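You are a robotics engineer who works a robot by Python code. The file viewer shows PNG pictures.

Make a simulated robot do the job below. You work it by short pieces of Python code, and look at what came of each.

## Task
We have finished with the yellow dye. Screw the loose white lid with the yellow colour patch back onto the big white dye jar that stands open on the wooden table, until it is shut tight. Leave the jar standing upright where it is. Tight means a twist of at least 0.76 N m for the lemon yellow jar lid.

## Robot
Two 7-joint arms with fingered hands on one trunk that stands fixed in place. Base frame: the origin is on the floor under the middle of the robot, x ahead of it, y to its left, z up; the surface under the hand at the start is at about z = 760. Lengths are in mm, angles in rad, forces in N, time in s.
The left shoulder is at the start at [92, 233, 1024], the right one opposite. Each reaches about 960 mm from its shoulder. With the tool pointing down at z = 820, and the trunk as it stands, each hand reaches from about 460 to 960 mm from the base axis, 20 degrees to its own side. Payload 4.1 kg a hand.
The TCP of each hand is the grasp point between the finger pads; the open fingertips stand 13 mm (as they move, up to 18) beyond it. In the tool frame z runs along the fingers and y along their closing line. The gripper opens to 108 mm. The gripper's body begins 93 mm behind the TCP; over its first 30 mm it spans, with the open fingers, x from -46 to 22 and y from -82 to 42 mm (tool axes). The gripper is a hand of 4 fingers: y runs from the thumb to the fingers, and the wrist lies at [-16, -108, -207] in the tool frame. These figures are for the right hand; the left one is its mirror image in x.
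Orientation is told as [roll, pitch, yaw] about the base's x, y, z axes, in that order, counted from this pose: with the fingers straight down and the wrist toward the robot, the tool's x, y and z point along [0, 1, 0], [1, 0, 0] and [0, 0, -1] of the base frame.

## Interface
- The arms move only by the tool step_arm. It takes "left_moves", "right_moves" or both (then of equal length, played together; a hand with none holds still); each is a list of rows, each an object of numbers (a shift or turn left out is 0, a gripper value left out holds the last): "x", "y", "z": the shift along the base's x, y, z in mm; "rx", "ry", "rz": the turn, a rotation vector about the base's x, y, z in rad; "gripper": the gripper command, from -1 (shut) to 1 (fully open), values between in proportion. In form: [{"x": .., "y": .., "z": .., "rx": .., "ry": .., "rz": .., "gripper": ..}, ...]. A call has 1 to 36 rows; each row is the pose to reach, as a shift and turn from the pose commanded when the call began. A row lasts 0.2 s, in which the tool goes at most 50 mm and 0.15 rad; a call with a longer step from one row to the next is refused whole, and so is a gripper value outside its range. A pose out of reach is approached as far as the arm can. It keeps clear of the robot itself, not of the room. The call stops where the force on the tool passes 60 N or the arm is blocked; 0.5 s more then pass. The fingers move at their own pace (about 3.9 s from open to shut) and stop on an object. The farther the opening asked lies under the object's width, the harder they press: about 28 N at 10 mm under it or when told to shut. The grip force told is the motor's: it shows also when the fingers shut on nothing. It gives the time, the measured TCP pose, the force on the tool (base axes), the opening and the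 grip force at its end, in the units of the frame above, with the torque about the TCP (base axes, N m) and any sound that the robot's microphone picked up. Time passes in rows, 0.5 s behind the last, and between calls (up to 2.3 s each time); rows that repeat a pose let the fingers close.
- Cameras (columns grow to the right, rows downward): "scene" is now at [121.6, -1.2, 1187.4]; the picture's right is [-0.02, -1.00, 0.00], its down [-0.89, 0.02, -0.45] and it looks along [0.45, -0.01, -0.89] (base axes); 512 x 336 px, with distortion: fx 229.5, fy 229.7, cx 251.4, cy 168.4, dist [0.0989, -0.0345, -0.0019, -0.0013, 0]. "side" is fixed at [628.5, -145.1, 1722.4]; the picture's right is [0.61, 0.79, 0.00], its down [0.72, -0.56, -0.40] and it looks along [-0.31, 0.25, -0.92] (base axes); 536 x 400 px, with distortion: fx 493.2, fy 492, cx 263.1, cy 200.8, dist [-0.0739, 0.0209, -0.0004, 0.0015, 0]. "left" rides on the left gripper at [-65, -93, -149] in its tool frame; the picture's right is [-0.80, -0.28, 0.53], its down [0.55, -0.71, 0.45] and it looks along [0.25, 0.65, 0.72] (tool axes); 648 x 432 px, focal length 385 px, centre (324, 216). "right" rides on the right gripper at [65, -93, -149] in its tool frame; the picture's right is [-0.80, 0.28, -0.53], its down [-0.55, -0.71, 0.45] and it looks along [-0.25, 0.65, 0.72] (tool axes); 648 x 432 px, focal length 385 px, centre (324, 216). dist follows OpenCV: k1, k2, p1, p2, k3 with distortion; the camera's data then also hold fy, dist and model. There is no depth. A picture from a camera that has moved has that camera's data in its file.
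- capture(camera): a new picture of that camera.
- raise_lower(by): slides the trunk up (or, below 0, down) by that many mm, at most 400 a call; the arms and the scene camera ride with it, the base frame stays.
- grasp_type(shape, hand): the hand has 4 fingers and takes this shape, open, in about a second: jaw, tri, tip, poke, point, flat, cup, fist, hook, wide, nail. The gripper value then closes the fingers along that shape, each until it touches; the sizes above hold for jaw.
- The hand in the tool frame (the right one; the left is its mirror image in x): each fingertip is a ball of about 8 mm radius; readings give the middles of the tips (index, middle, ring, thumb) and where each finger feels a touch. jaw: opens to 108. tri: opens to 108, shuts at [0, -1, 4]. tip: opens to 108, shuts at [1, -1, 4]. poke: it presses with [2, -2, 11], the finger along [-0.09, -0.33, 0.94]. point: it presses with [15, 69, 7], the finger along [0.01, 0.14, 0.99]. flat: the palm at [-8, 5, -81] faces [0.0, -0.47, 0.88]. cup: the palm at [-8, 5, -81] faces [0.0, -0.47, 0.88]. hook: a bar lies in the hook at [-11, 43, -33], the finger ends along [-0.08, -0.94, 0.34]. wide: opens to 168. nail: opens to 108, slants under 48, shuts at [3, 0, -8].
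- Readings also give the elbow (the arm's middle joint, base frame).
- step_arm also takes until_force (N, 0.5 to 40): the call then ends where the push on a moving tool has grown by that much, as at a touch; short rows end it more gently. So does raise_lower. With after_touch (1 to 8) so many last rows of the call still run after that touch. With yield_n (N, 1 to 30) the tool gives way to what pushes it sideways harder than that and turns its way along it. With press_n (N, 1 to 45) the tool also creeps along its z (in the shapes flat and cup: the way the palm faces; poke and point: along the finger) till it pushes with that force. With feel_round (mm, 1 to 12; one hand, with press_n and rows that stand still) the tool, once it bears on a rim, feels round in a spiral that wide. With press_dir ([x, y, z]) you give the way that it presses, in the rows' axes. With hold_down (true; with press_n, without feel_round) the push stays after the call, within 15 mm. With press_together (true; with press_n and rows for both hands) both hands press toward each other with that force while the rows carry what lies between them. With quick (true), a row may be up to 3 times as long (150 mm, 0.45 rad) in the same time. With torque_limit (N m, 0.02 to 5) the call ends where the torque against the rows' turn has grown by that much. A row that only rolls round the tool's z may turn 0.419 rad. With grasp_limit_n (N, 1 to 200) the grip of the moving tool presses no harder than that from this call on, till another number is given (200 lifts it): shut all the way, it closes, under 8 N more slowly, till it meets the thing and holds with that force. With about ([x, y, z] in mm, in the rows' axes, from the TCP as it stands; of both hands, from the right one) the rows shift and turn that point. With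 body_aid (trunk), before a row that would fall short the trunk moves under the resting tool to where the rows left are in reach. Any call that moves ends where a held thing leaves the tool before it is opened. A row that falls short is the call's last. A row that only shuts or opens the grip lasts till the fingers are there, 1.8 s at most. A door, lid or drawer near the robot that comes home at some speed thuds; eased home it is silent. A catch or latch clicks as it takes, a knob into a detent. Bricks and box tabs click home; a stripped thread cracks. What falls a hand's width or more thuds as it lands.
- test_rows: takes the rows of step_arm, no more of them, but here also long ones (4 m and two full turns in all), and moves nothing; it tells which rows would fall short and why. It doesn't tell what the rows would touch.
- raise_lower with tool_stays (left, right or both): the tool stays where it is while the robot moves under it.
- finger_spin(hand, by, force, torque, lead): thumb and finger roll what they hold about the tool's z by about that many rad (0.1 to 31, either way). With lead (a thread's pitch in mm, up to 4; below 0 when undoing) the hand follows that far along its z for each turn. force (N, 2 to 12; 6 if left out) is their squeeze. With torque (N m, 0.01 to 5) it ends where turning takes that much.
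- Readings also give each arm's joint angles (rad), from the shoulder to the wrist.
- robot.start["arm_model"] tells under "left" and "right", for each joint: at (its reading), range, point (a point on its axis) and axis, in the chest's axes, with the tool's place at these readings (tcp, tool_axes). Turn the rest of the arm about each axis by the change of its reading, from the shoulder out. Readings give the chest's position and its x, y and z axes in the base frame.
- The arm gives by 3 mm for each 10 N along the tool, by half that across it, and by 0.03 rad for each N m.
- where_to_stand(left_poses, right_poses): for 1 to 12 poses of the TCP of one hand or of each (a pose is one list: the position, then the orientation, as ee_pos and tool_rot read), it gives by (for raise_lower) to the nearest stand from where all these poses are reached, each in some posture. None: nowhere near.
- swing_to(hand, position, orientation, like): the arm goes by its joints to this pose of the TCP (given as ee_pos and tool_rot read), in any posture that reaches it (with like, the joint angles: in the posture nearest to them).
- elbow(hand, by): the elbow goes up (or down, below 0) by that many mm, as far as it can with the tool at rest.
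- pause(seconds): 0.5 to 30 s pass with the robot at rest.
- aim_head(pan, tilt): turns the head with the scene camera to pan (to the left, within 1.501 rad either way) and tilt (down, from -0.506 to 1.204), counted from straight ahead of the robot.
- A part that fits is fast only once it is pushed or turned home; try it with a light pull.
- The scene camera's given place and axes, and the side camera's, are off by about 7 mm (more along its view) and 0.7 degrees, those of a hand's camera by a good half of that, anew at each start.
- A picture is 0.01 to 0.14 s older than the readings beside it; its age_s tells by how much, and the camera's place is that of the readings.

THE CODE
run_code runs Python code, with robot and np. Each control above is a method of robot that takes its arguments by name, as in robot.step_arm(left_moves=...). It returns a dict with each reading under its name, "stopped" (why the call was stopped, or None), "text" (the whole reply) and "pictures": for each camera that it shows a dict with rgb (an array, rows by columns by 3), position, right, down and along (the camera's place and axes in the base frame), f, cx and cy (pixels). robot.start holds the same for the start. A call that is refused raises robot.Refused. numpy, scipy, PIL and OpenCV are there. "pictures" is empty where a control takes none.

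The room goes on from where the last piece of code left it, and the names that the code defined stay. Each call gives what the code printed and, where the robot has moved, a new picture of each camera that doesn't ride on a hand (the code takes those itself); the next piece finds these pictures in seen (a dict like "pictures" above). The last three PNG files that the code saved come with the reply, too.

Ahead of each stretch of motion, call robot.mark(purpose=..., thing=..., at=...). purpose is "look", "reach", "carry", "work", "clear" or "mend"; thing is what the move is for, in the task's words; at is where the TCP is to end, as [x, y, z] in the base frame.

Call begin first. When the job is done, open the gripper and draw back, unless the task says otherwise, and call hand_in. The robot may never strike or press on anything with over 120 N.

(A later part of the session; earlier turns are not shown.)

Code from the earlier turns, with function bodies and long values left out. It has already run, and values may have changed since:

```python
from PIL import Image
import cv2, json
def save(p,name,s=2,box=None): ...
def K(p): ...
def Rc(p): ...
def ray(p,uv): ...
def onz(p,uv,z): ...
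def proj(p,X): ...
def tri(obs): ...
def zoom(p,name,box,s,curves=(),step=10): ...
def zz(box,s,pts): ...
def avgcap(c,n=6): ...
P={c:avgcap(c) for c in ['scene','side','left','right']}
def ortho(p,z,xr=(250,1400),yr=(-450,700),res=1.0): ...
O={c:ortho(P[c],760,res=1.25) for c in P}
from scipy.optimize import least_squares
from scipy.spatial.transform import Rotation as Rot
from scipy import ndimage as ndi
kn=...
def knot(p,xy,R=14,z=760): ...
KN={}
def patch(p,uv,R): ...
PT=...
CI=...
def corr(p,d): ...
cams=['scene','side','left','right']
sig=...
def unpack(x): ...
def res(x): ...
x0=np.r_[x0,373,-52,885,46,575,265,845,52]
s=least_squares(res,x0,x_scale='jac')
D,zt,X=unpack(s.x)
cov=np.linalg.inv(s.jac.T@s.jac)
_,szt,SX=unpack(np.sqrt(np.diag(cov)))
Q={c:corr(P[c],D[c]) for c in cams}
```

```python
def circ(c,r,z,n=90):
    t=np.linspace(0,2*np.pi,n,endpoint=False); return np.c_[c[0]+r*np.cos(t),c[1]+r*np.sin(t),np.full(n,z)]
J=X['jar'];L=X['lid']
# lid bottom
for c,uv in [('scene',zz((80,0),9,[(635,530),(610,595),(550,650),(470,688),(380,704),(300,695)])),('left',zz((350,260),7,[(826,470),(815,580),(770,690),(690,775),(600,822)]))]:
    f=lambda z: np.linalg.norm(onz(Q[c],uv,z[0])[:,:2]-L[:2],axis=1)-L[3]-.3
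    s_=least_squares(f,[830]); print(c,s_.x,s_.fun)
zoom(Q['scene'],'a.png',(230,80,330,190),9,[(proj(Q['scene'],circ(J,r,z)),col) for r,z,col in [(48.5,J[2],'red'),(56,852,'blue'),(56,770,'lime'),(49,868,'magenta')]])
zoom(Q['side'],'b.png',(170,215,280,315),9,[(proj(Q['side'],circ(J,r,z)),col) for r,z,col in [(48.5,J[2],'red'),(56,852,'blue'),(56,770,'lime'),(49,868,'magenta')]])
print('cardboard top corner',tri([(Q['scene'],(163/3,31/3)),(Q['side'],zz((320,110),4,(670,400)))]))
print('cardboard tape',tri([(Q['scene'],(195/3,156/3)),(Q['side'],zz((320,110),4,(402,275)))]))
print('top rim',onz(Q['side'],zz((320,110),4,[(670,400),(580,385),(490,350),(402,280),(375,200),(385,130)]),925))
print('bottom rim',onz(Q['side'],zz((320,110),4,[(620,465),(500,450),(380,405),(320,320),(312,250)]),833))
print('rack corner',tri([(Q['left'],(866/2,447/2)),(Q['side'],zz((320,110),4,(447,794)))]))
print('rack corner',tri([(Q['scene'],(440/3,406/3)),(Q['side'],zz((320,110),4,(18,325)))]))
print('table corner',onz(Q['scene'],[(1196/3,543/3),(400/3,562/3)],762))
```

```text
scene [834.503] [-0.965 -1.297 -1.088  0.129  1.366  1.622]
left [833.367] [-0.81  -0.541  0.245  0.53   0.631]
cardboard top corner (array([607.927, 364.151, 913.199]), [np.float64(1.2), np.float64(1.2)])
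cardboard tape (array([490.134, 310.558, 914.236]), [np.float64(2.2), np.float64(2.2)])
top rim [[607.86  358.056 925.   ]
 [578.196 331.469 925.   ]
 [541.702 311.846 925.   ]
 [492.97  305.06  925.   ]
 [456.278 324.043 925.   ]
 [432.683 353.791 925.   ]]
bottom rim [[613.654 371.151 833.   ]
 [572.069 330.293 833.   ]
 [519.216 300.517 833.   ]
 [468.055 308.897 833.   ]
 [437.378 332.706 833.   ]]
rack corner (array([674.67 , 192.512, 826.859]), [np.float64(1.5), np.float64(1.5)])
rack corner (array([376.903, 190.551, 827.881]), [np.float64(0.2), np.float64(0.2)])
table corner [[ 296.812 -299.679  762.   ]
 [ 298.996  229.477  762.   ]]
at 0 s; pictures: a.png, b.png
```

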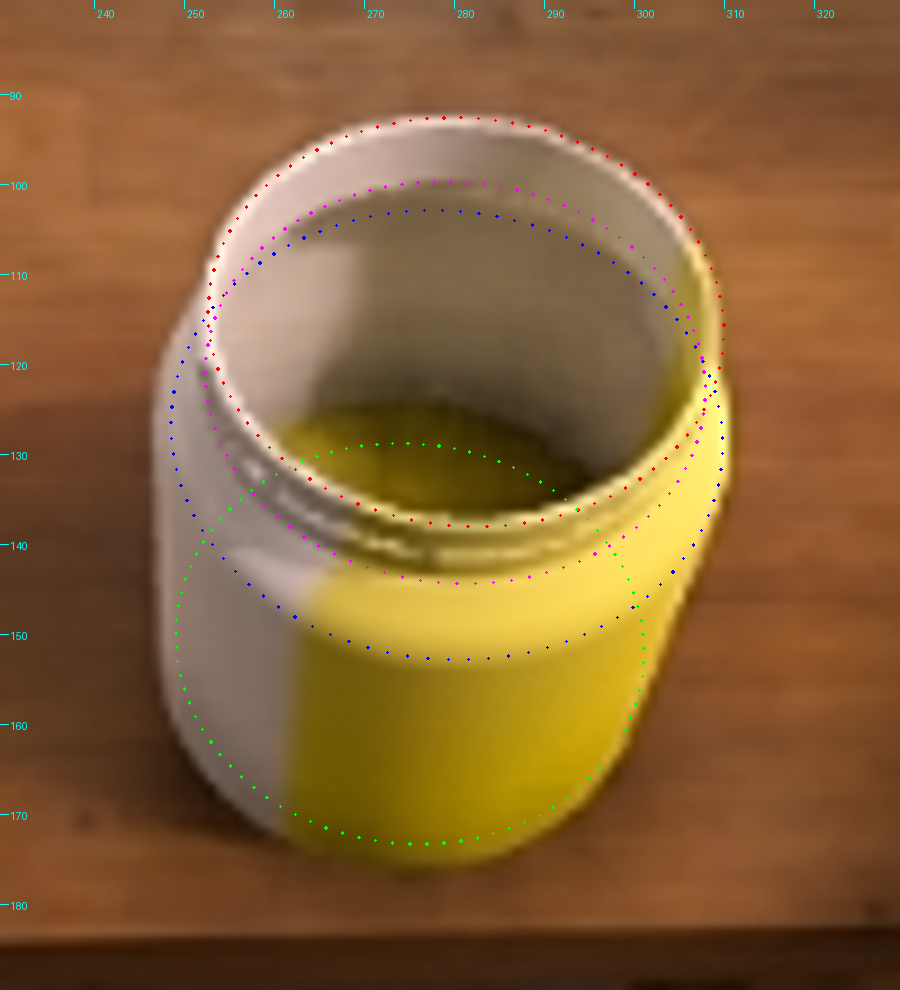

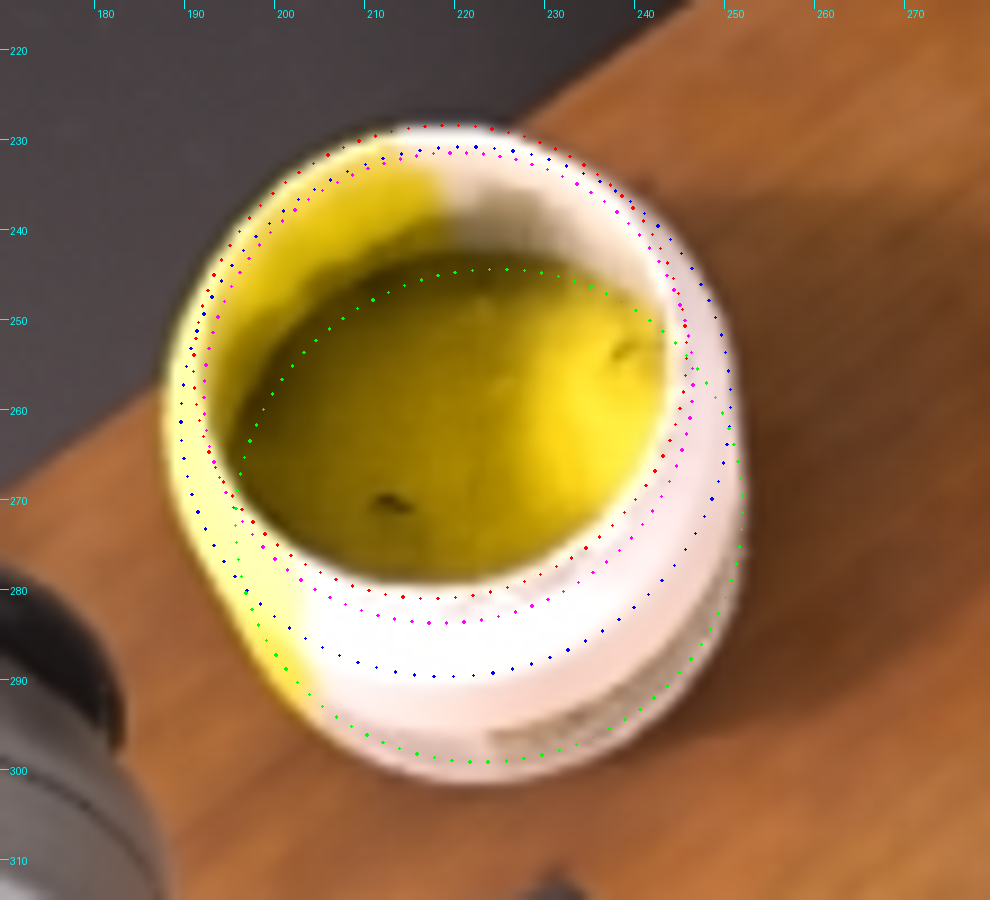

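```python
R0=np.array([[0,1,0],[1,0,0],[0,0,-1.]]).T
def Rt(rpy): return Rot.from_euler('xyz',rpy).as_matrix()@R0
def rpy(R): return Rot.from_matrix(R@R0.T).as_euler('xyz')
AM=robot.start['arm_model']
def fk(h,q,chest=None,full=False):
    m=AM[h]; R=np.eye(3); t=np.zeros(3); pts=[]
    for i in range(7):
        p=np.array(m['point'][i]); a=np.array(m['axis'][i]); a=a/np.linalg.norm(a)
        pts.append(R@p+t)
        Ri=Rot.from_rotvec(a*(q[i]-m['at'][i])).as_matrix()
        t=R@(p-Ri@p)+t; R=R@Ri
    C=np.array(robot.start['chest axes']).T; c=np.array(robot.start['chest position'])+[0,0,chest or 0]
    pos=C@(R@np.array(m['tcp'])+t)+c; Ro=C@R@np.array(m['tool_axes']).T
    return (pos,Ro,[C@p+c for p in pts]) if full else (pos,Ro)
print(fk('left',robot.start['left_joint angles'],full=True))
def Rz(a): return Rot.from_euler('z',a).as_matrix()
def lpose(c,z,yaw):
    R=Rt([0,0,yaw]); p=np.r_[c[:2],z]-R@[9,0,0]; return list(p)+[0,0,yaw]
def side_R(az,tilt):
    z=np.array([np.cos(az)*np.cos(tilt),np.sin(az)*np.cos(tilt),-np.sin(tilt)]); y=np.array([np.sin(az),-np.cos(az),0]); return np.c_[np.cross(y,z),y,z]
for yaw in [60,30,0,-30,-60,-90,-120,-150,-180,-210]:
    r=robot.where_to_stand(left_poses=[lpose(J,882,np.radians(yaw))]); print('L',yaw,r['text'][:200])
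for az in [45,70,90,110,130,150]:
  for tilt in [0,20]:
    R=side_R(np.radians(az),np.radians(tilt))
    r=robot.where_to_stand(right_poses=[[J[0],J[1],825]+list(rpy(R))]); print('R',az,tilt,r['text'][:200])
```

```text
(array([ 503.645,  239.363, 1090.602]), array([[-0.001,  1.   ,  0.003],
       [ 1.   ,  0.001, -0.   ],
       [-0.   ,  0.003, -1.   ]]), [array([  69.336,  165.787, 1004.564]), array([  90.926,  233.494, 1023.537]), array([ 154.946,  326.256, 1046.029]), array([ 319.897,  526.324, 1120.753]), array([ 371.898,  465.051, 1196.182]), array([ 394.696,  255.461, 1297.256]), array([ 428.011,  255.474, 1253.414])])
L 60 by: 0.0
L 30 by: 0.0
L 0 by: 0.0
L -30 by: 0.0
L -60 by: 0.0
L -90 by: 0.0
L -120 by: 0.0
L -150 by: 0.0
L -180 by: 0.0
L -210 by: 0.0
R 45 0 by: 300.0
R 45 20 by: -400.0
R 70 0 by: 0.0
R 70 20 by: 100.0
R 90 0 by: 0.0
R 90 20 by: 0.0
R 110 0 by: 0.0
R 110 20 by: 0.0
R 130 0 by: 0.0
R 130 20 by: 0.0
R 150 0 by: 0.0
R 150 20 by: 0.0
at 0 s; pictures: scene, side
```

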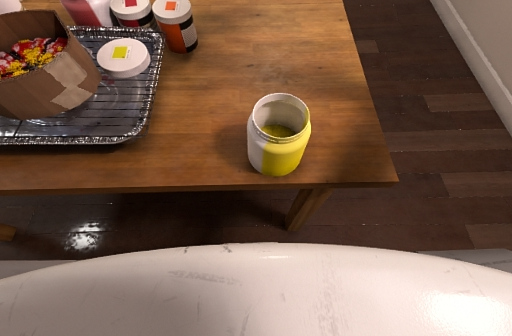

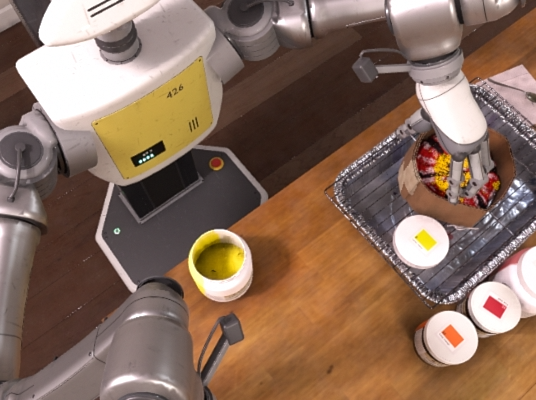

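```python
st=robot.start
CMD={h:(np.array(st[h+'_ee_pos'],float),Rt(st[h+'_tool_rot'])) for h in ['left','right']}
def row(h,p,R,g=None):
    p0,Rr=CMD[h]; d=np.array(p)-p0; rv=Rot.from_matrix(R@Rr.T).as_rotvec()
    o=dict(x=float(d[0]),y=float(d[1]),z=float(d[2]),rx=float(rv[0]),ry=float(rv[1]),rz=float(rv[2]))
    if g is not None: o['gripper']=float(g)
    return o
def LP(c,z,yawdeg):
    p=lpose(c,z,np.radians(yawdeg)); return np.array(p[:3]),Rt(p[3:])
seq=[LP(L,960,30),LP(L,846,30),LP(L,930,30),LP(J,930,0),LP(J,882,0)]+[LP(J,882,y) for y in range(-20,-261,-20)]
r=robot.test_rows(left_moves=[row('left',*s_) for s_ in seq]); print(r['text']); print(r.keys())
for az in [70,90,110,130]:
  for tilt in [0,15,30]:
    R=side_R(np.radians(az),np.radians(tilt)); p=np.array([J[0],J[1],825])
    r=robot.test_rows(right_moves=[row('right',p-R[:,2]*110+[0,0,20],R),row('right',p+R[:,2]*10,R)]); print(az,tilt,r['text'])
```

```text
every row is in reach
left fingertips at the last pose, as now bent (base frame): [[380.0, 5.0, 880.0], [361.0, 3.0, 880.0], [343.0, 0.0, 884.0], [385.0, -117.0, 881.0]]
dict_keys(['stopped', 'text', 'every row is in reach', 'left fingertips at the last pose, as now bent (base frame)', 'pictures'])
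70 0 right hand would fall short: row 1, 2 (row 1: joint 4, 6 at its end (1 is at the shoulder); short by 240.0 mm and 1.012 rad; another posture of the arm reaches the last pose; with body_aid the robot looks for a place from which the rows are in reach)
right fingertips at the last pose, as now bent (base frame): [[434.0, -67.0, 835.0], [435.0, -67.0, 816.0], [434.0, -71.0, 798.0], [319.0, -27.0, 819.0]]
70 15 right hand would fall short: row 1, 2 (row 1: joint 4 at its end (1 is at the shoulder); short by 226.0 mm and 0.838 rad; the last pose is in reach with the trunk moved by 50.0 mm; with body_aid the robot looks for a place from which the rows are in reach)
right fingertips at the last pose, as now bent (base frame): [[435.0, -65.0, 831.0], [434.0, -70.0, 813.0], [431.0, -78.0, 796.0], [318.0, -29.0, 816.0]]
70 30 right hand would fall short: row 1, 2 (row 1: joint 4 at its end (1 is at the shoulder); short by 209.0 mm and 0.681 rad; the last pose is in reach with the trunk moved by 100.0 mm; with body_aid the robot looks for a place from which the rows are in reach)
right fingertips at the last pose, as now bent (base frame): [[435.0, -64.0, 827.0], [433.0, -74.0, 810.0], [429.0, -85.0, 797.0], [317.0, -31.0, 814.0]]
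90 0 every row is in reach
right fingertips at the last pose, as now bent (base frame): [[433.0, -45.0, 835.0], [434.0, -45.0, 816.0], [434.0, -49.0, 798.0], [311.0, -47.0, 819.0]]
90 15 right hand would fall short: row 1, 2 (row 1: joint 4 at its end (1 is at the shoulder); short by 169.0 mm and 0.663 rad; another posture of the arm reaches the last pose; with body_aid the robot looks for a place from which the rows are in reach)
right fingertips at the last pose, as now bent (base frame): [[433.0, -43.0, 831.0], [434.0, -48.0, 813.0], [434.0, -57.0, 796.0], [311.0, -49.0, 816.0]]
90 30 right hand would fall short: row 1, 2 (row 1: joint 4, 6 at its end (1 is at the shoulder); short by 157.0 mm and 0.524 rad; the last pose is in reach with the trunk moved by 50.0 mm; with body_aid the robot looks for a place from which the rows are in reach)
right fingertips at the last pose, as now bent (base frame): [[433.0, -42.0, 827.0], [434.0, -52.0, 810.0], [434.0, -64.0, 797.0], [311.0, -52.0, 814.0]]
110 0 every row is in reach
right fingertips at the last pose, as now bent (base frame): [[425.0, -25.0, 835.0], [426.0, -25.0, 816.0], [427.0, -28.0, 798.0], [311.0, -68.0, 819.0]]
110 15 right hand would fall short: row 2 (row 2: joint 4, 5 at its end (1 is at the shoulder); short by 51.0 mm and 0.0 rad; another posture of the arm reaches the last pose; with body_aid the robot looks for a place from which the rows are in reach)
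right fingertips at the last pose, as now bent (base frame): [[424.0, -23.0, 831.0], [427.0, -28.0, 813.0], [430.0, -36.0, 796.0], [312.0, -71.0, 816.0]]
110 30 right hand would fall short: row 1, 2 (row 1: joint 4 at its end (1 is at the shoulder); short by 77.0 mm and 0.297 rad; another posture of the arm reaches the last pose; with body_aid the robot looks for a place from which the rows are in reach)
right fingertips at the last pose, as now bent (base frame): [[424.0, -23.0, 827.0], [428.0, -31.0, 810.0], [432.0, -43.0, 797.0], [313.0, -73.0, 814.0]]
130 0 every row is in reach
right fingertips at the last pose, as now bent (base frame): [[410.0, -9.0, 835.0], [411.0, -8.0, 816.0], [413.0, -11.0, 798.0], [318.0, -89.0, 819.0]]
130 15 every row is in reach
right fingertips at the last pose, as now bent (base frame): [[409.0, -8.0, 831.0], [413.0, -11.0, 813.0], [418.0, -17.0, 796.0], [319.0, -91.0, 816.0]]
130 30 every row is in reach
right fingertips at the last pose, as now bent (base frame): [[408.0, -7.0, 827.0], [415.0, -14.0, 810.0], [423.0, -23.0, 797.0], [321.0, -93.0, 814.0]]
at 0 s; pictures: scene, side
```

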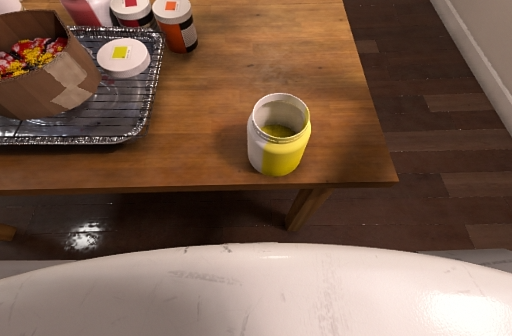

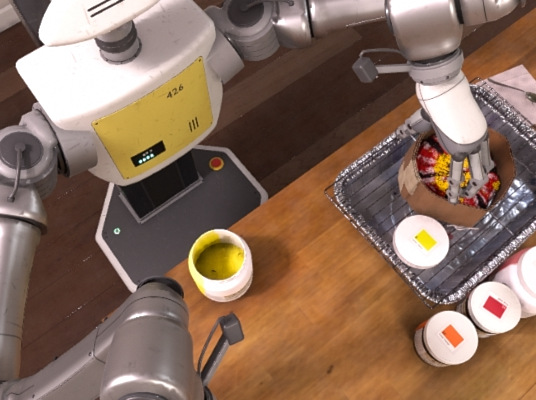

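```python
def ik(h,p,R,q0,chest=0,fix=None,w=1e-3):
    rg=np.array(AM[h]['range']); q0=np.clip(q0,rg[:,0]+1e-4,rg[:,1]-1e-4)
    def f(q):
        a,b=fk(h,q,chest); e=[(a-p)/200,Rot.from_matrix(b@R.T).as_rotvec(),w*(q-q0)]
        if fix: e.append([q[fix[0]]-fix[1]])
        return np.concatenate(e)
    s=least_squares(f,q0,bounds=(rg[:,0],rg[:,1]),max_nfev=40); return s.x,np.linalg.norm(s.fun[:6])
from scipy.spatial.transform import Slerp
def interp(a,b,n):
    sl=Slerp([0,1],Rot.from_matrix([a[1],b[1]])); return [(a[0]+(b[0]-a[0])*t,sl(t).as_matrix()) for t in np.arange(1,n+1)/n]
for ch in [0,150]:
 for az,tilt in [(100,10),(115,10),(130,10)]:
    R=side_R(np.radians(az),np.radians(tilt)); p=np.array([J[0],J[1],822])
    q=np.array(st['right_joint angles']); pre=(p-R[:,2]*110+[0,0,20],R)
    for a,b in interp(CMD['right'],pre,12)+interp(pre,(p+10*R[:,2],R),4): q,e=ik('right',a,b,q,ch)
    _,_,pts=fk('right',q,ch,True); print(ch,az,tilt,q,round(e,3),'elbow',pts[3].round(),'j5',pts[4].round(),'j6',pts[5].round())
    for d in [-.6,-.3,.3,.6]:
        q2,e=ik('right',a,b,q,ch,fix=(0,q[0]+d)); _,_,pts=fk('right',q2,ch,True); print('      ',q2,round(e,3),pts[3].round(),pts[4].round())
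```

```text
0 100 10 [ 0.564  1.289 -0.951  2.513  2.862  0.153 -0.245] 0.099 elbow [ 220. -585.  920.] j5 [ 275. -492.  900.] j6 [ 323. -277.  821.]
       [ 0.085  1.153 -0.582  2.513  2.862  0.054 -0.448] 0.241 [ 120. -581.  837.] [ 192. -499.  826.]
       [ 0.312  1.229 -0.749  2.513  2.862  0.108 -0.347] 0.145 [ 173. -587.  875.] [ 237. -498.  861.]
       [ 0.831  1.326 -1.176  2.513  2.862  0.188 -0.147] 0.138 [ 258. -577.  969.] [ 307. -482.  941.]
       [ 1.105  1.339 -1.412  2.513  2.862  0.216 -0.05 ] 0.21 [ 288. -564. 1018.] [ 331. -468.  983.]
0 115 10 [-0.015  0.184  0.018  2.513  1.472 -1.424  0.864] 0.044 elbow [  95. -310.  628.] j5 [ 183. -299.  693.] j6 [ 370. -284.  833.]
       [-0.274  0.121 -0.012  2.513  1.515 -1.232  0.627] 0.301 [  -8. -283.  630.] [  94. -282.  672.]
       [-0.143  0.203 -0.015  2.513  1.5   -1.274  0.752] 0.154 [  43. -316.  629.] [ 139. -305.  682.]
       [ 0.159 -0.277  0.334  2.513  1.384 -2.007  0.853] 0.099 [ 154. -142.  642.] [ 229. -184.  711.]
       [ 0.594  1.296 -0.971  2.513  2.251 -0.07   0.356] 0.044 [ 225. -585.  926.] [ 280. -491.  905.]
0 130 10 [ 0.12   0.463 -0.103  2.399  1.744 -1.281  0.788] 0.0 elbow [ 148. -405.  667.] j5 [ 235. -368.  724.] j6 [ 417. -279.  840.]
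       [-0.152  0.214  0.009  2.513  1.616 -1.35   0.714] 0.293 [  39. -321.  630.] [ 136. -311.  683.]
       [-0.017  0.24   0.017  2.458  1.652 -1.432  0.772] 0.143 [  94. -331.  632.] [ 186. -318.  691.]
       [ 0.42   1.083 -0.622  2.39   2.136 -0.576  0.493] 0.0 [ 217. -558.  844.] [ 288. -473.  851.]
       [ 0.72   1.234 -0.956  2.343  2.585 -0.409  0.096] 0.0 [ 261. -569.  929.] [ 326. -481.  914.]
150 100 10 [-0.289  0.47  -0.365  2.355  1.275 -0.717  0.585] 0.0 elbow [ -17. -400.  816.] j5 [  83. -354.  820.] j6 [ 301. -271.  840.]
       [-0.609 -0.223 -0.092  2.456  1.119 -1.221  0.259] 0.278 [-106. -138.  825.] [   1. -162.  828.]
       [-0.458 -0.063 -0.073  2.394  1.204 -1.212  0.364] 0.117 [ -70. -205.  797.] [  39. -216.  808.]
       [ 0.004  0.912 -0.974  2.209  0.132  0.018  1.803] 0.011 [  88. -526.  900.] [ 146. -444.  855.]
       [ 0.311  1.097 -1.062  2.34   2.318  0.146 -0.084] 0.0 [ 178. -561.  974.] [ 232. -473.  936.]
150 115 10 [-0.135  0.529 -0.32   2.244  1.595 -0.917  0.427] 0.0 elbow [  46. -424.  819.] j5 [ 146. -379.  825.] j6 [ 358. -283.  840.]
       [-0.426 -0.006 -0.048  2.369  1.332 -1.305  0.326] 0.269 [ -62. -229.  792.] [  47. -238.  803.]
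       [-0.296  0.064 -0.034  2.296  1.399 -1.358  0.373] 0.115 [ -16. -260.  780.] [  93. -263.  796.]
       [ 0.165  0.966 -0.777  2.246  1.952 -0.358  0.251] 0.0 [ 147. -539.  927.] [ 221. -461.  903.]
       [ 0.465  1.092 -1.072  2.144  2.79  -0.244 -0.463] 0.0 [ 222. -555.  992.] [ 287. -476.  950.]
150 130 10 [ 0.022  0.544 -0.325  2.104  1.804 -1.138  0.316] 0.0 elbow [ 108. -428.  822.] j5 [ 209. -385.  830.] j6 [ 417. -279.  840.]
       [-0.259  0.082 -0.013  2.253  1.504 -1.484  0.331] 0.26 [  -2. -269.  778.] [ 107. -272.  793.]
       [-0.139  0.106 -0.004  2.169  1.549 -1.566  0.356] 0.11 [  46. -280.  773.] [ 154. -280.  792.]
       [ 0.322  0.935 -0.792  2.082  2.239 -0.663  0.034] 0.0 [ 199. -527.  933.] [ 279. -454.  910.]
       [ 0.622  1.05  -1.156  2.013  2.739 -0.524 -0.385] 0.0 [ 267. -537. 1004.] [ 335. -462.  960.]
at 0 s; pictures: none, as the robot has not moved
```

```python
def RH(az,tilt,z=816,deep=10):
    R=side_R(np.radians(az),np.radians(tilt)); p=np.array([J[0],J[1],z]); return (p+R[:,2]*deep,R)
for az in [120,125,130]:
  hold=RH(az,13); pre=(hold[0]-hold[1][:,2]*120+[0,0,5],hold[1])
  for y0 in [0,30,60,90]:
    seq=[LP(L,960,30),LP(L,846,30),LP(L,930,30),LP(J,930,y0),LP(J,882,y0)]+[LP(J,882,y) for y in range(y0-15,-331,-15)]
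    rs=[pre]+[hold]*(len(seq)-1)
    try:
        r=robot.test_rows(left_moves=[row('left',*s_) for s_ in seq],right_moves=[row('right',*s_) for s_ in rs]); print(az,y0,len(seq),r['text'].split('\n')[:-2])
    except Exception as e: print(e)
q=np.array(st['left_joint angles']); prev=CMD['left']
for nm,s_ in [('pre',LP(L,960,30)),('grasp',LP(L,846,30)),('up',LP(L,930,30)),('over',LP(J,930,30))]+[(y,LP(J,882,y)) for y in range(30,-300,-30)]:
    for a,b in interp(prev,s_,4): q,e=ik('left',a,b,q)
    prev=s_; pts=fk('left',q,0,True)[2]; print(nm,q,round(e,3),pts[3].round(),pts[5].round())
```

```text
120 0 27 ['every row is in reach']
120 30 29 ['left hand would fall short: row 14, 15, 16, 17, 18, 19 (row 14: joint 7 at its end (1 is at the shoulder); short by 2.0 mm and 0.279 rad; another posture of the arm reaches the last pose; with body_aid the robot looks for a place from which the rows are in reach)']
120 60 31 ['left hand would fall short: row 16, 17, 18, 19, 20, 21 (row 16: joint 7 at its end (1 is at the shoulder); short by 2.0 mm and 0.279 rad; another posture of the arm reaches the last pose; with body_aid the robot looks for a place from which the rows are in reach)']
120 90 33 ['left hand would fall short: row 18, 19, 20, 21, 22, 23 (row 18: joint 7 at its end (1 is at the shoulder); short by 2.0 mm and 0.279 rad; another posture of the arm reaches the last pose; with body_aid the robot looks for a place from which the rows are in reach)']
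125 0 27 ['every row is in reach']
125 30 29 ['left hand would fall short: row 14, 15, 16, 17, 18, 19 (row 14: joint 7 at its end (1 is at the shoulder); short by 2.0 mm and 0.279 rad; another posture of the arm reaches the last pose; with body_aid the robot looks for a place from which the rows are in reach)']
125 60 31 ['left hand would fall short: row 16, 17, 18, 19, 20, 21 (row 16: joint 7 at its end (1 is at the shoulder); short by 2.0 mm and 0.279 rad; another posture of the arm reaches the last pose; with body_aid the robot looks for a place from which the rows are in reach)']
125 90 33 ['left hand would fall short: row 18, 19, 20, 21, 22, 23 (row 18: joint 7 at its end (1 is at the shoulder); short by 2.0 mm and 0.279 rad; another posture of the arm reaches the last pose; with body_aid the robot looks for a place from which the rows are in reach)']
130 0 27 ['every row is in reach']
130 30 29 ['left hand would fall short: row 14, 15, 16, 17, 18, 19 (row 14: joint 7 at its end (1 is at the shoulder); short by 2.0 mm and 0.279 rad; another posture of the arm reaches the last pose; with body_aid the robot looks for a place from which the rows are in reach)']
130 60 31 ['left hand would fall short: row 16, 17, 18, 19, 20, 21 (row 16: joint 7 at its end (1 is at the shoulder); short by 2.0 mm and 0.279 rad; another posture of the arm reaches the last pose; with body_aid the robot looks for a place from which the rows are in reach)']
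130 90 33 ['left hand would fall short: row 18, 19, 20, 21, 22, 23 (row 18: joint 7 at its end (1 is at the shoulder); short by 2.0 mm and 0.279 rad; another posture of the arm reaches the last pose; with body_aid the robot looks for a place from which the rows are in reach)']
pre [ 1.353  1.16  -0.745  1.926 -2.004  1.933 -1.762] 0.0 [ 355.  508. 1069.] [ 474.  214. 1167.]
grasp [ 1.164  1.14  -0.825  2.024 -2.155  1.801 -1.658] 0.0 [ 348.  519. 1013.] [ 474.  214. 1053.]
up [ 1.301  1.158 -0.762  1.961 -2.037  1.898 -1.731] 0.0 [ 354.  512. 1054.] [ 474.  214. 1137.]
over [ 1.954  0.359 -1.209  1.949 -1.585  2.007 -0.687] 0.0 [ 441.  178. 1178.] [ 276. -106. 1137.]
30 [ 1.893  0.316 -1.279  1.981 -1.654  1.97  -0.626] 0.0 [ 451.  169. 1149.] [ 276. -106. 1089.]
0 [ 1.873  0.432 -1.235  2.159 -1.82   1.776 -1.055] 0.0 [ 453.  214. 1156.] [ 265.  -51. 1089.]
-30 [ 1.79   0.59  -1.188  2.265 -1.905  1.487 -1.56 ] 0.0 [ 454.  281. 1143.] [ 283.    2. 1089.]
-60 [ 1.66   0.731 -1.156  2.244 -1.808  1.156 -2.212] 0.0 [ 448.  347. 1110.] [ 325.   39. 1089.]
-90 [ 1.383  0.684 -0.958  2.115 -1.568  1.187 -3.002] 0.009 [ 452.  363. 1009.] [ 379.   49. 1089.]
-120 [ 2.645  0.414 -2.34   1.995 -2.416 -0.715 -2.023] 0.0 [ 282.  151. 1361.] [ 434.   32. 1089.]
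-150 [ 2.579  0.356 -2.267  1.857 -2.687 -0.991 -2.191] 0.0 [ 303.  132. 1342.] [ 471.  -11. 1089.]
-180 [ 2.578  0.239 -2.228  1.742 -2.862 -1.234 -2.473] 0.0 [ 300.   89. 1326.] [ 482.  -66. 1089.]
-210 [ 2.733 -0.004 -2.338  1.656 -2.862 -1.407 -2.993] 0.0 [ 241.    2. 1310.] [ 464. -119. 1089.]
-240 [ 2.868 -0.162 -2.287  1.602 -2.862 -1.451 -3.002] 0.439 [ 185.  -50. 1289.] [ 415. -182. 1082.]
-270 [ 2.967 -0.282 -2.224  1.544 -2.862 -1.483 -3.002] 0.887 [ 145.  -83. 1262.] [ 373. -230. 1064.]
at 0 s; pictures: scene, side
```

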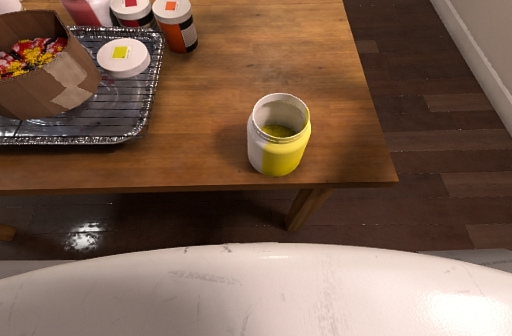

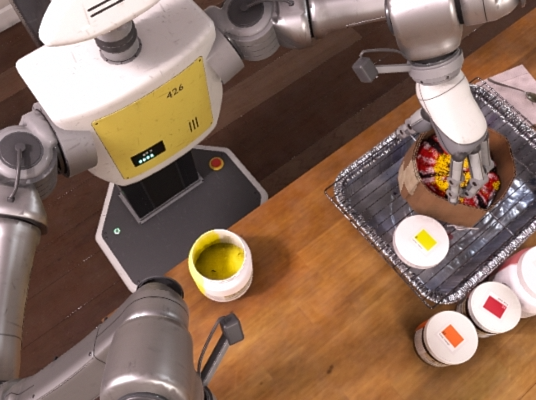

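```python
for ch in [0,120,200,280]:
  print('chest',ch)
  q=np.array(st['left_joint angles']); prev=CMD['left']
  for nm,s_ in [('pre',LP(L,960,30)),('grasp',LP(L,846,30)),('over',LP(J,930,30))]+[(y,LP(J,882,y)) for y in list(range(60,181,30))+list(range(120,-100,-40))]:
    for a,b in interp(prev,s_,3): q,e=ik('left',a,b,q,ch)
    prev=s_; pts=fk('left',q,ch,True)[2]; print('  ',nm,q,round(e,3),pts[3].round(),pts[5].round())
```

```text
chest 0
   pre [ 1.352  1.159 -0.743  1.926 -2.005  1.934 -1.762] 0.0 [ 356.  508. 1069.] [ 474.  214. 1167.]
   grasp [ 1.163  1.14  -0.823  2.024 -2.156  1.802 -1.659] 0.0 [ 348.  519. 1012.] [ 474.  214. 1053.]
   over [ 1.954  0.359 -1.209  1.949 -1.585  2.007 -0.687] 0.0 [ 441.  178. 1178.] [ 276. -106. 1137.]
   60 [ 1.927  0.27  -1.375  1.795 -1.412  2.007 -0.229] 0.0 [ 445.  149. 1153.] [ 313. -149. 1089.]
   90 [ 1.905  0.267 -1.441  1.647 -1.173  1.999  0.16 ] 0.0 [ 449.  151. 1143.] [ 366. -167. 1089.]
   120 [ 1.862  0.314 -1.489  1.572 -0.951  1.91   0.556] 0.0 [ 457.  173. 1131.] [ 421. -156. 1089.]
   150 [ 1.816  0.409 -1.523  1.586 -0.776  1.723  0.945] 0.0 [ 463.  213. 1124.] [ 464. -119. 1089.]
   180 [ 1.782  0.542 -1.547  1.682 -0.676  1.448  1.322] 0.0 [ 461.  266. 1124.] [ 482.  -66. 1089.]
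   120 [ 1.9    0.321 -1.535  1.576 -0.921  1.874  0.528] 0.0 [ 452.  171. 1144.] [ 421. -156. 1089.]
   80 [ 1.966  0.273 -1.473  1.693 -1.217  1.954  0.008] 0.0 [ 441.  146. 1164.] [ 348. -164. 1089.]
   40 [ 2.007  0.319 -1.403  1.919 -1.514  1.87  -0.493] 0.0 [ 434.  158. 1186.] [ 286. -123. 1089.]
   0 [ 1.984  0.459 -1.339  2.158 -1.769  1.644 -1.021] 0.0 [ 437.  212. 1196.] [ 265.  -51. 1089.]
   -40 [ 1.865  0.673 -1.292  2.273 -1.875  1.253 -1.708] 0.0 [ 439.  303. 1174.] [ 295.   17. 1089.]
   -80 [ 1.734  0.822 -1.344  2.168 -1.547  0.832 -2.747] 0.0 [ 432.  370. 1138.] [ 362.   49. 1089.]
chest 120
   pre [ 1.124  1.121 -0.784  2.028 -2.183  1.82  -1.673] 0.0 [ 349.  518. 1120.] [ 474.  214. 1167.]
   grasp [ 0.957  1.066 -0.891  2.026 -2.382  1.683 -1.605] 0.0 [ 338.  518. 1061.] [ 474.  214. 1053.]
   over [ 1.725  0.237 -1.333  1.999 -1.822  2.007 -0.578] 0.0 [ 465.  160. 1195.] [ 276. -106. 1137.]
   60 [ 1.671  0.157 -1.455  1.789 -1.658  2.007 -0.157] 0.0 [ 463.  138. 1161.] [ 313. -149. 1089.]
   90 [ 1.625  0.162 -1.462  1.629 -1.435  2.007  0.223] 0.0 [ 465.  145. 1145.] [ 366. -167. 1089.]
   120 [ 1.549  0.209 -1.436  1.54  -1.252  1.946  0.621] 0.0 [ 470.  171. 1121.] [ 421. -156. 1089.]
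   150 [ 1.471  0.3   -1.402  1.541 -1.118  1.787  1.024] 0.0 [ 472.  213. 1103.] [ 464. -119. 1089.]
   180 [ 1.396  0.422 -1.362  1.627 -1.065  1.546  1.429] 0.0 [ 470.  267. 1089.] [ 482.  -66. 1089.]
   120 [ 1.606  0.219 -1.501  1.544 -1.2    1.882  0.596] 0.0 [ 470.  169. 1142.] [ 421. -156. 1089.]
   80 [ 1.713  0.162 -1.528  1.678 -1.449  1.932  0.087] 0.0 [ 462.  136. 1176.] [ 348. -164. 1089.]
   40 [ 1.809  0.187 -1.544  1.917 -1.725  1.824 -0.377] 0.0 [ 456.  133. 1214.] [ 286. -123. 1089.]
   0 [ 1.876  0.301 -1.58   2.17  -2.007  1.564 -0.829] 0.0 [ 455.  167. 1252.] [ 265.  -51. 1089.]
   -40 [ 1.906  0.502 -1.665  2.308 -2.233  1.095 -1.363] 0.0 [ 451.  238. 1283.] [ 295.   17. 1089.]
   -80 [ 2.119  0.563 -1.979  2.215 -2.281  0.302 -1.881] 0.0 [ 416.  243. 1355.] [ 362.   49. 1089.]
chest 200
   pre [ 1.03   1.098 -0.894  2.036 -2.307  1.707 -1.605] 0.0 [ 342.  520. 1167.] [ 474.  214. 1167.]
   grasp [ 0.881  1.017 -1.002  1.965 -2.514  1.566 -1.55 ] 0.0 [ 333.  512. 1107.] [ 474.  214. 1053.]
   over [ 1.559  0.176 -1.429  1.978 -2.01   2.007 -0.569] 0.0 [ 467.  158. 1202.] [ 276. -106. 1137.]
   60 [ 1.494  0.101 -1.518  1.734 -1.845  2.007 -0.172] 0.0 [ 459.  139. 1167.] [ 313. -149. 1089.]
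   90 [ 1.451  0.106 -1.496  1.566 -1.623  2.007  0.197] 0.0 [ 458.  146. 1152.] [ 366. -167. 1089.]
   120 [ 1.355  0.15  -1.423  1.469 -1.466  1.977  0.585] 0.0 [ 457.  172. 1123.] [ 421. -156. 1089.]
   150 [ 1.257  0.231 -1.341  1.463 -1.353  1.854  0.99 ] 0.0 [ 454.  213. 1097.] [ 464. -119. 1089.]
   180 [ 1.157  0.339 -1.258  1.545 -1.315  1.651  1.404] 0.0 [ 445.  264. 1074.] [ 482.  -66. 1089.]
   120 [ 1.367  0.153 -1.437  1.47  -1.453  1.962  0.583] 0.0 [ 458.  172. 1127.] [ 421. -156. 1089.]
   80 [ 1.502  0.1   -1.538  1.615 -1.661  1.973  0.078] 0.0 [ 459.  138. 1169.] [ 348. -164. 1089.]
   40 [ 1.631  0.115 -1.621  1.861 -1.903  1.836 -0.361] 0.0 [ 461.  129. 1216.] [ 286. -123. 1089.]
   0 [ 1.762  0.197 -1.724  2.115 -2.171  1.54  -0.749] 0.0 [ 462.  144. 1273.] [ 265.  -51. 1089.]
   -40 [ 1.895  0.324 -1.883  2.264 -2.477  1.06  -1.111] 0.0 [ 457.  177. 1334.] [ 295.   17. 1089.]
   -80 [ 2.01   0.4   -2.055  2.23  -2.794  0.443 -1.417] 0.0 [ 443.  196. 1380.] [ 362.   49. 1089.]
chest 280
   pre [ 0.922  1.044 -0.97   1.996 -2.453  1.61  -1.564] 0.0 [ 336.  515. 1205.] [ 474.  214. 1167.]
   grasp [ 0.791  0.943 -1.069  1.858 -2.649  1.456 -1.521] 0.0 [ 325.  499. 1145.] [ 474.  214. 1053.]
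   over [ 1.369  0.135 -1.506  1.918 -2.227  2.007 -0.62 ] 0.0 [ 456.  166. 1204.] [ 276. -106. 1137.]
   60 [ 1.305  0.06  -1.56   1.642 -2.058  2.005 -0.238] 0.0 [ 442.  146. 1173.] [ 313. -149. 1089.]
   90 [ 1.27   0.058 -1.515  1.465 -1.833  2.007  0.125] 0.0 [ 438.  149. 1162.] [ 366. -167. 1089.]
   120 [ 1.172  0.096 -1.404  1.36  -1.695  1.998  0.493] 0.0 [ 431.  173. 1133.] [ 421. -156. 1089.]
   150 [ 1.061  0.165 -1.277  1.348 -1.601  1.912  0.889] 0.0 [ 420.  210. 1104.] [ 464. -119. 1089.]
   180 [ 0.941  0.256 -1.154  1.429 -1.569  1.75   1.299] 0.0 [ 403.  256. 1075.] [ 482.  -66. 1089.]
   120 [ 1.186  0.098 -1.421  1.36  -1.677  1.981  0.495] 0.0 [ 433.  172. 1138.] [ 421. -156. 1089.]
   80 [ 1.332  0.051 -1.58   1.514 -1.849  1.958  0.021] 0.0 [ 443.  140. 1181.] [ 348. -164. 1089.]
   40 [ 1.477  0.057 -1.715  1.762 -2.061  1.802 -0.376] 0.0 [ 453.  128. 1230.] [ 286. -123. 1089.]
   0 [ 1.67   0.089 -1.886  2.008 -2.301  1.474 -0.672] 0.0 [ 458.  119. 1301.] [ 265.  -51. 1089.]
   -40 [ 1.805  0.166 -2.045  2.165 -2.666  1.069 -0.953] 0.0 [ 459.  134. 1357.] [ 295.   17. 1089.]
   -80 [ 1.779  0.346 -2.076  2.122 -2.862  0.511 -1.528] 0.0 [ 469.  203. 1368.] [ 362.   49. 1089.]
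at 0 s; pictures: none, as the robot has not moved
```

```python
hold=RH(128,13); pre=(hold[0]-hold[1][:,2]*120+[0,0,5],hold[1])
for y0 in [180,210,240,255]:
    seq=[LP(L,960,30),LP(L,846,30),LP(L,930,30)]+[LP(L+(J-L)*t,940,30+(y0-30)*t) for t in [.25,.5,.75,1]]+[LP(J,882,y0)]+[LP(J,882,y) for y in range(y0-15,-91,-15)]
    rs=[pre]+[hold]*(len(seq)-1)
    try:
        r=robot.test_rows(left_moves=[row('left',*s_) for s_ in seq],right_moves=[row('right',*s_) for s_ in rs]); print(y0,len(seq),r['text'].split('\n')[:-2])
    except Exception as e: print(e)
```

```text
180 26 ['every row is in reach']
210 28 ['left hand would fall short: row 7, 8, 9, 10 (row 7: joint 7 at its end (1 is at the shoulder); short by 20.0 mm and 1.1 rad; another posture of the arm reaches the last pose; with body_aid the robot looks for a place from which the rows are in reach)']
240 30 ['left hand would fall short: row 6, 7, 8, 9, 10, 11, 12 (row 6: joint 7 at its end (1 is at the shoulder); short by 32.0 mm and 1.763 rad; another posture of the arm reaches the last pose; with body_aid the robot looks for a place from which the rows are in reach)']
255 31 ['left hand would fall short: row 6, 7, 8, 9, 10, 11, 12, 13 (row 6: joint 7 at its end (1 is at the shoulder); short by 29.0 mm and 1.553 rad; another posture of the arm reaches the last pose; with body_aid the robot looks for a place from which the rows are in reach)']
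at 0 s; pictures: scene, side
```

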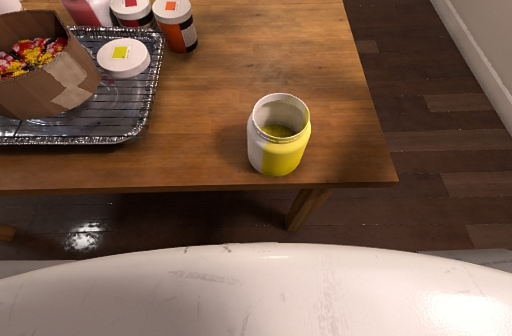

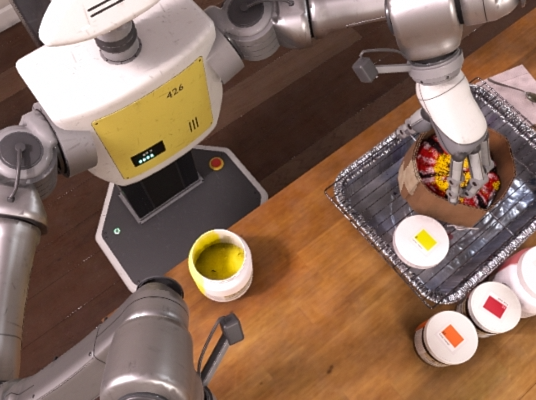

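```python
def lrow(c,z,yaw):
    p,R=LP(c,z,yaw); d=p-CMD['left'][0]; return dict(x=d[0],y=d[1],z=d[2],rz=float(np.radians(yaw)))
for y0 in [180,210,240,255,270]:
    seq=[lrow(L,960,30),lrow(L,846,30),lrow(L,930,30)]+[lrow(L+(J-L)*t,940,30+(y0-30)*t) for t in [.25,.5,.75,1]]+[lrow(J,882,y0)]+[lrow(J,882,y) for y in range(y0-15,-91,-15)]
    rs=[pre]+[hold]*(len(seq)-1)
    try:
        r=robot.test_rows(left_moves=seq,right_moves=[row('right',*s_) for s_ in rs]); print(y0,len(seq),r['text'].split('\n')[:-2])
    except Exception as e: print(e)
```

```text
180 26 ['every row is in reach']
210 28 ['every row is in reach']
240 30 ['every row is in reach']
255 31 ['every row is in reach']
270 32 ['every row is in reach']
at 0 s; pictures: scene, side
```

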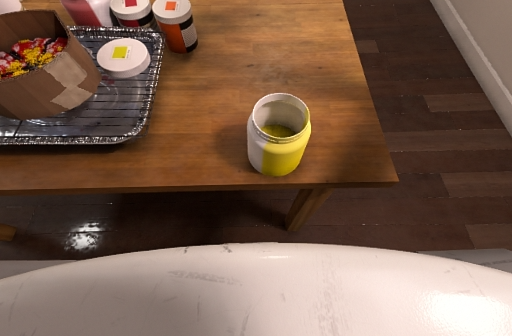

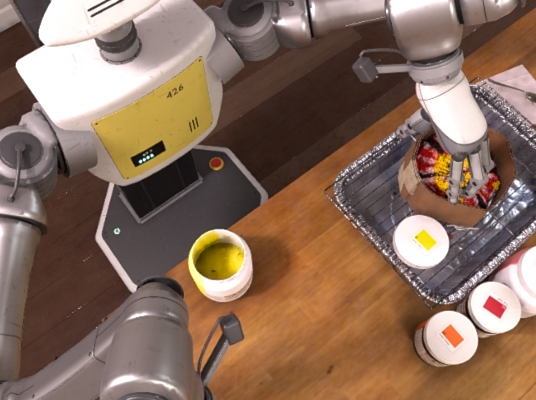

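```python
CMD={h:(np.array(st[h+'_ee_pos'],float),R0.copy()) for h in ['left','right']}
LOG=[]
def show(r,hs=('left','right')):
    print('t',r.get('t'),'stopped:',r['stopped'])
    for ln in r['text'].split('\n'):
        if ln.startswith(('t:','chest axes','head pan','trunk travel')): continue
        if ln.startswith('left_') and 'left' not in hs: continue
        if ln.startswith('right_') and 'right' not in hs: continue
        print('  ',ln)
def go(left=None,right=None,test=False,**kw):
    a={}
    for h,s_ in (('left',left),('right',right)):
        if s_ is None: continue
        rows=[row(h,*w) for w in s_]; prev=np.zeros(3)
        for o in rows:   # unwrap rotation vectors past pi
            v=np.array([o['rx'],o['ry'],o['rz']]); n=np.linalg.norm(v)
            if n>1e-6:
                v2=v-2*np.pi*v/n
                if np.linalg.norm(v2-prev)<np.linalg.norm(v-prev): v=v2
            o['rx'],o['ry'],o['rz']=map(float,v); prev=v
        a[h+'_moves']=rows
    if test: return robot.test_rows(**a)['text']
    r=robot.step_arm(**a,**kw); LOG.append(r)
    for h,s_ in (('left',left),('right',right)):
        if s_ is None: continue
        if r['stopped'] or 'press_n' in kw or 'yield_n' in kw: CMD[h]=(np.array(r[h+'_ee_pos'],float),Rt(r[h+'_tool_rot']))
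        else: CMD[h]=(np.array(s_[-1][0],float),s_[-1][1])
    return r
def ease(n,k=.25):
    t=(np.arange(n)+.5)/n; v=np.minimum(1,np.minimum(t,1-t)/k); return np.cumsum(v)/v.sum()
def path(a,b,n,g=None,via=None):
    sl=Slerp([0,1],Rot.from_matrix([a[1],b[1]])); out=[]
    for t in np.clip(ease(n),0,1):
        p=a[0]+(b[0]-a[0])*t if via is None else (1-t)**2*a[0]+2*t*(1-t)*np.array(via)+t*t*b[0]
        out.append((p,sl(t).as_matrix(),g))
    return out
hold=RH(128,13); pre=(hold[0]-hold[1][:,2]*115+[0,0,35],hold[1])
lpre=LP(L,915,30)
ang=np.linalg.norm(Rot.from_matrix(pre[1]@R0.T).as_rotvec()); n=int(np.ceil(ang/.145/.75)); print(ang,n,pre[0])
lp=path(CMD['left'],lpre,n,.56,via=lpre[0]+[0,0,90]); rp=path(CMD['right'],pre,n,1.0,via=[520,-200,930])
box=np.array([[x,y,z] for x in(-51,25) for y in np.linspace(-99,104,9) for z in(-140,-70,0)])
for p,R,g in rp[-10:]:
    w=p+box@R.T; print(np.hypot(np.clip(np.linalg.norm(w[:,:2]-J[:2],axis=1)-59,0,None),np.clip(w[:,2]-886,0,None)).min().round(),end=' ')
t=go(lp,rp,test=True); print(t)
if t.startswith('every'):
    robot.mark(purpose='reach',thing='white lid with the yellow colour patch (left hand) and the big white dye jar (right hand)',at=[float(v) for v in lpre[0]])
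    r=robot.grasp_type(shape='wide',hand='left'); r=robot.grasp_type(shape='wide',hand='right'); print(r['right_fingertips'])
    r=go(lp,rp); show(r)
    P1={c:avgcap(c,4) for c in cams}; r1=r
    save(P1['left'],'l.png'); save(P1['right'],'r.png')
```

```text
1.4755395053586242 14 [ 436.365 -139.074  874.62 ]
156.0 141.0 127.0 112.0 97.0 80.0 63.0 51.0 43.0 40.0 every row is in reach
left fingertips at the last pose, as now bent (base frame): [[633.0, 277.0, 913.0], [624.0, 294.0, 913.0], [615.0, 310.0, 917.0], [519.0, 230.0, 915.0]]
right fingertips at the last pose, as now bent (base frame): [[480.0, -97.0, 883.0], [483.0, -100.0, 865.0], [488.0, -106.0, 848.0], [387.0, -177.0, 868.0]]
[[8.0, 90.9, -18.8], [-10.3, 88.8, -16.0], [-28.4, 91.2, -22.1], [-9.6, -89.7, -16.2]]
t 5.8 stopped: None
   left_ee_pos: [575.3, 254.5, 916.9]
   left_tool_rot: [0.005, -0.002, 0.52]
   left_ft_force: [0.2, 0.4, 0.0]
   left_ft_torque: [0.01, -0.01, 0.0]
   left_grip_width: 130.0
   left_finger_force: 0.0
   left_shape: wide
   left_fingertips: [[-8.8, 72.8, -3.3], [11.0, 73.1, -3.0], [27.9, 74.4, -7.0], [8.5, -71.4, -4.2]]
   left_joint angles: [1.37, 1.21, -0.901, 1.99, -1.995, 1.812, -1.67]
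   left_elbow: [345.8, 517.4, 1077.9]
   right_ee_pos: [435.2, -140.7, 875.4]
   right_tool_rot: [1.347, 0.003, 0.664]
   right_ft_force: [1.1, 0.7, 0.1]
   right_ft_torque: [0.0, 0.0, 0.02]
   right_grip_width: 167.9
   right_finger_force: 0.0
   right_shape: wide
   right_fingertips: [[8.9, 91.7, -19.6], [-9.8, 91.2, -18.3], [-28.9, 92.8, -22.8], [-9.6, -89.7, -16.2]]
   right_joint angles: [0.281, 0.862, -0.037, 2.225, 2.11, -1.129, 0.667]
   right_elbow: [197.8, -524.4, 779.2]
   left joints allow a turn about the tool's z of: [1.047, -5.061]
   right joints allow a turn about the tool's z of: [2.967, -2.094]
   chest position: [3.9, 0.8, 1005.2]
at 6 s; pictures: scene, side, l.png, r.png
```

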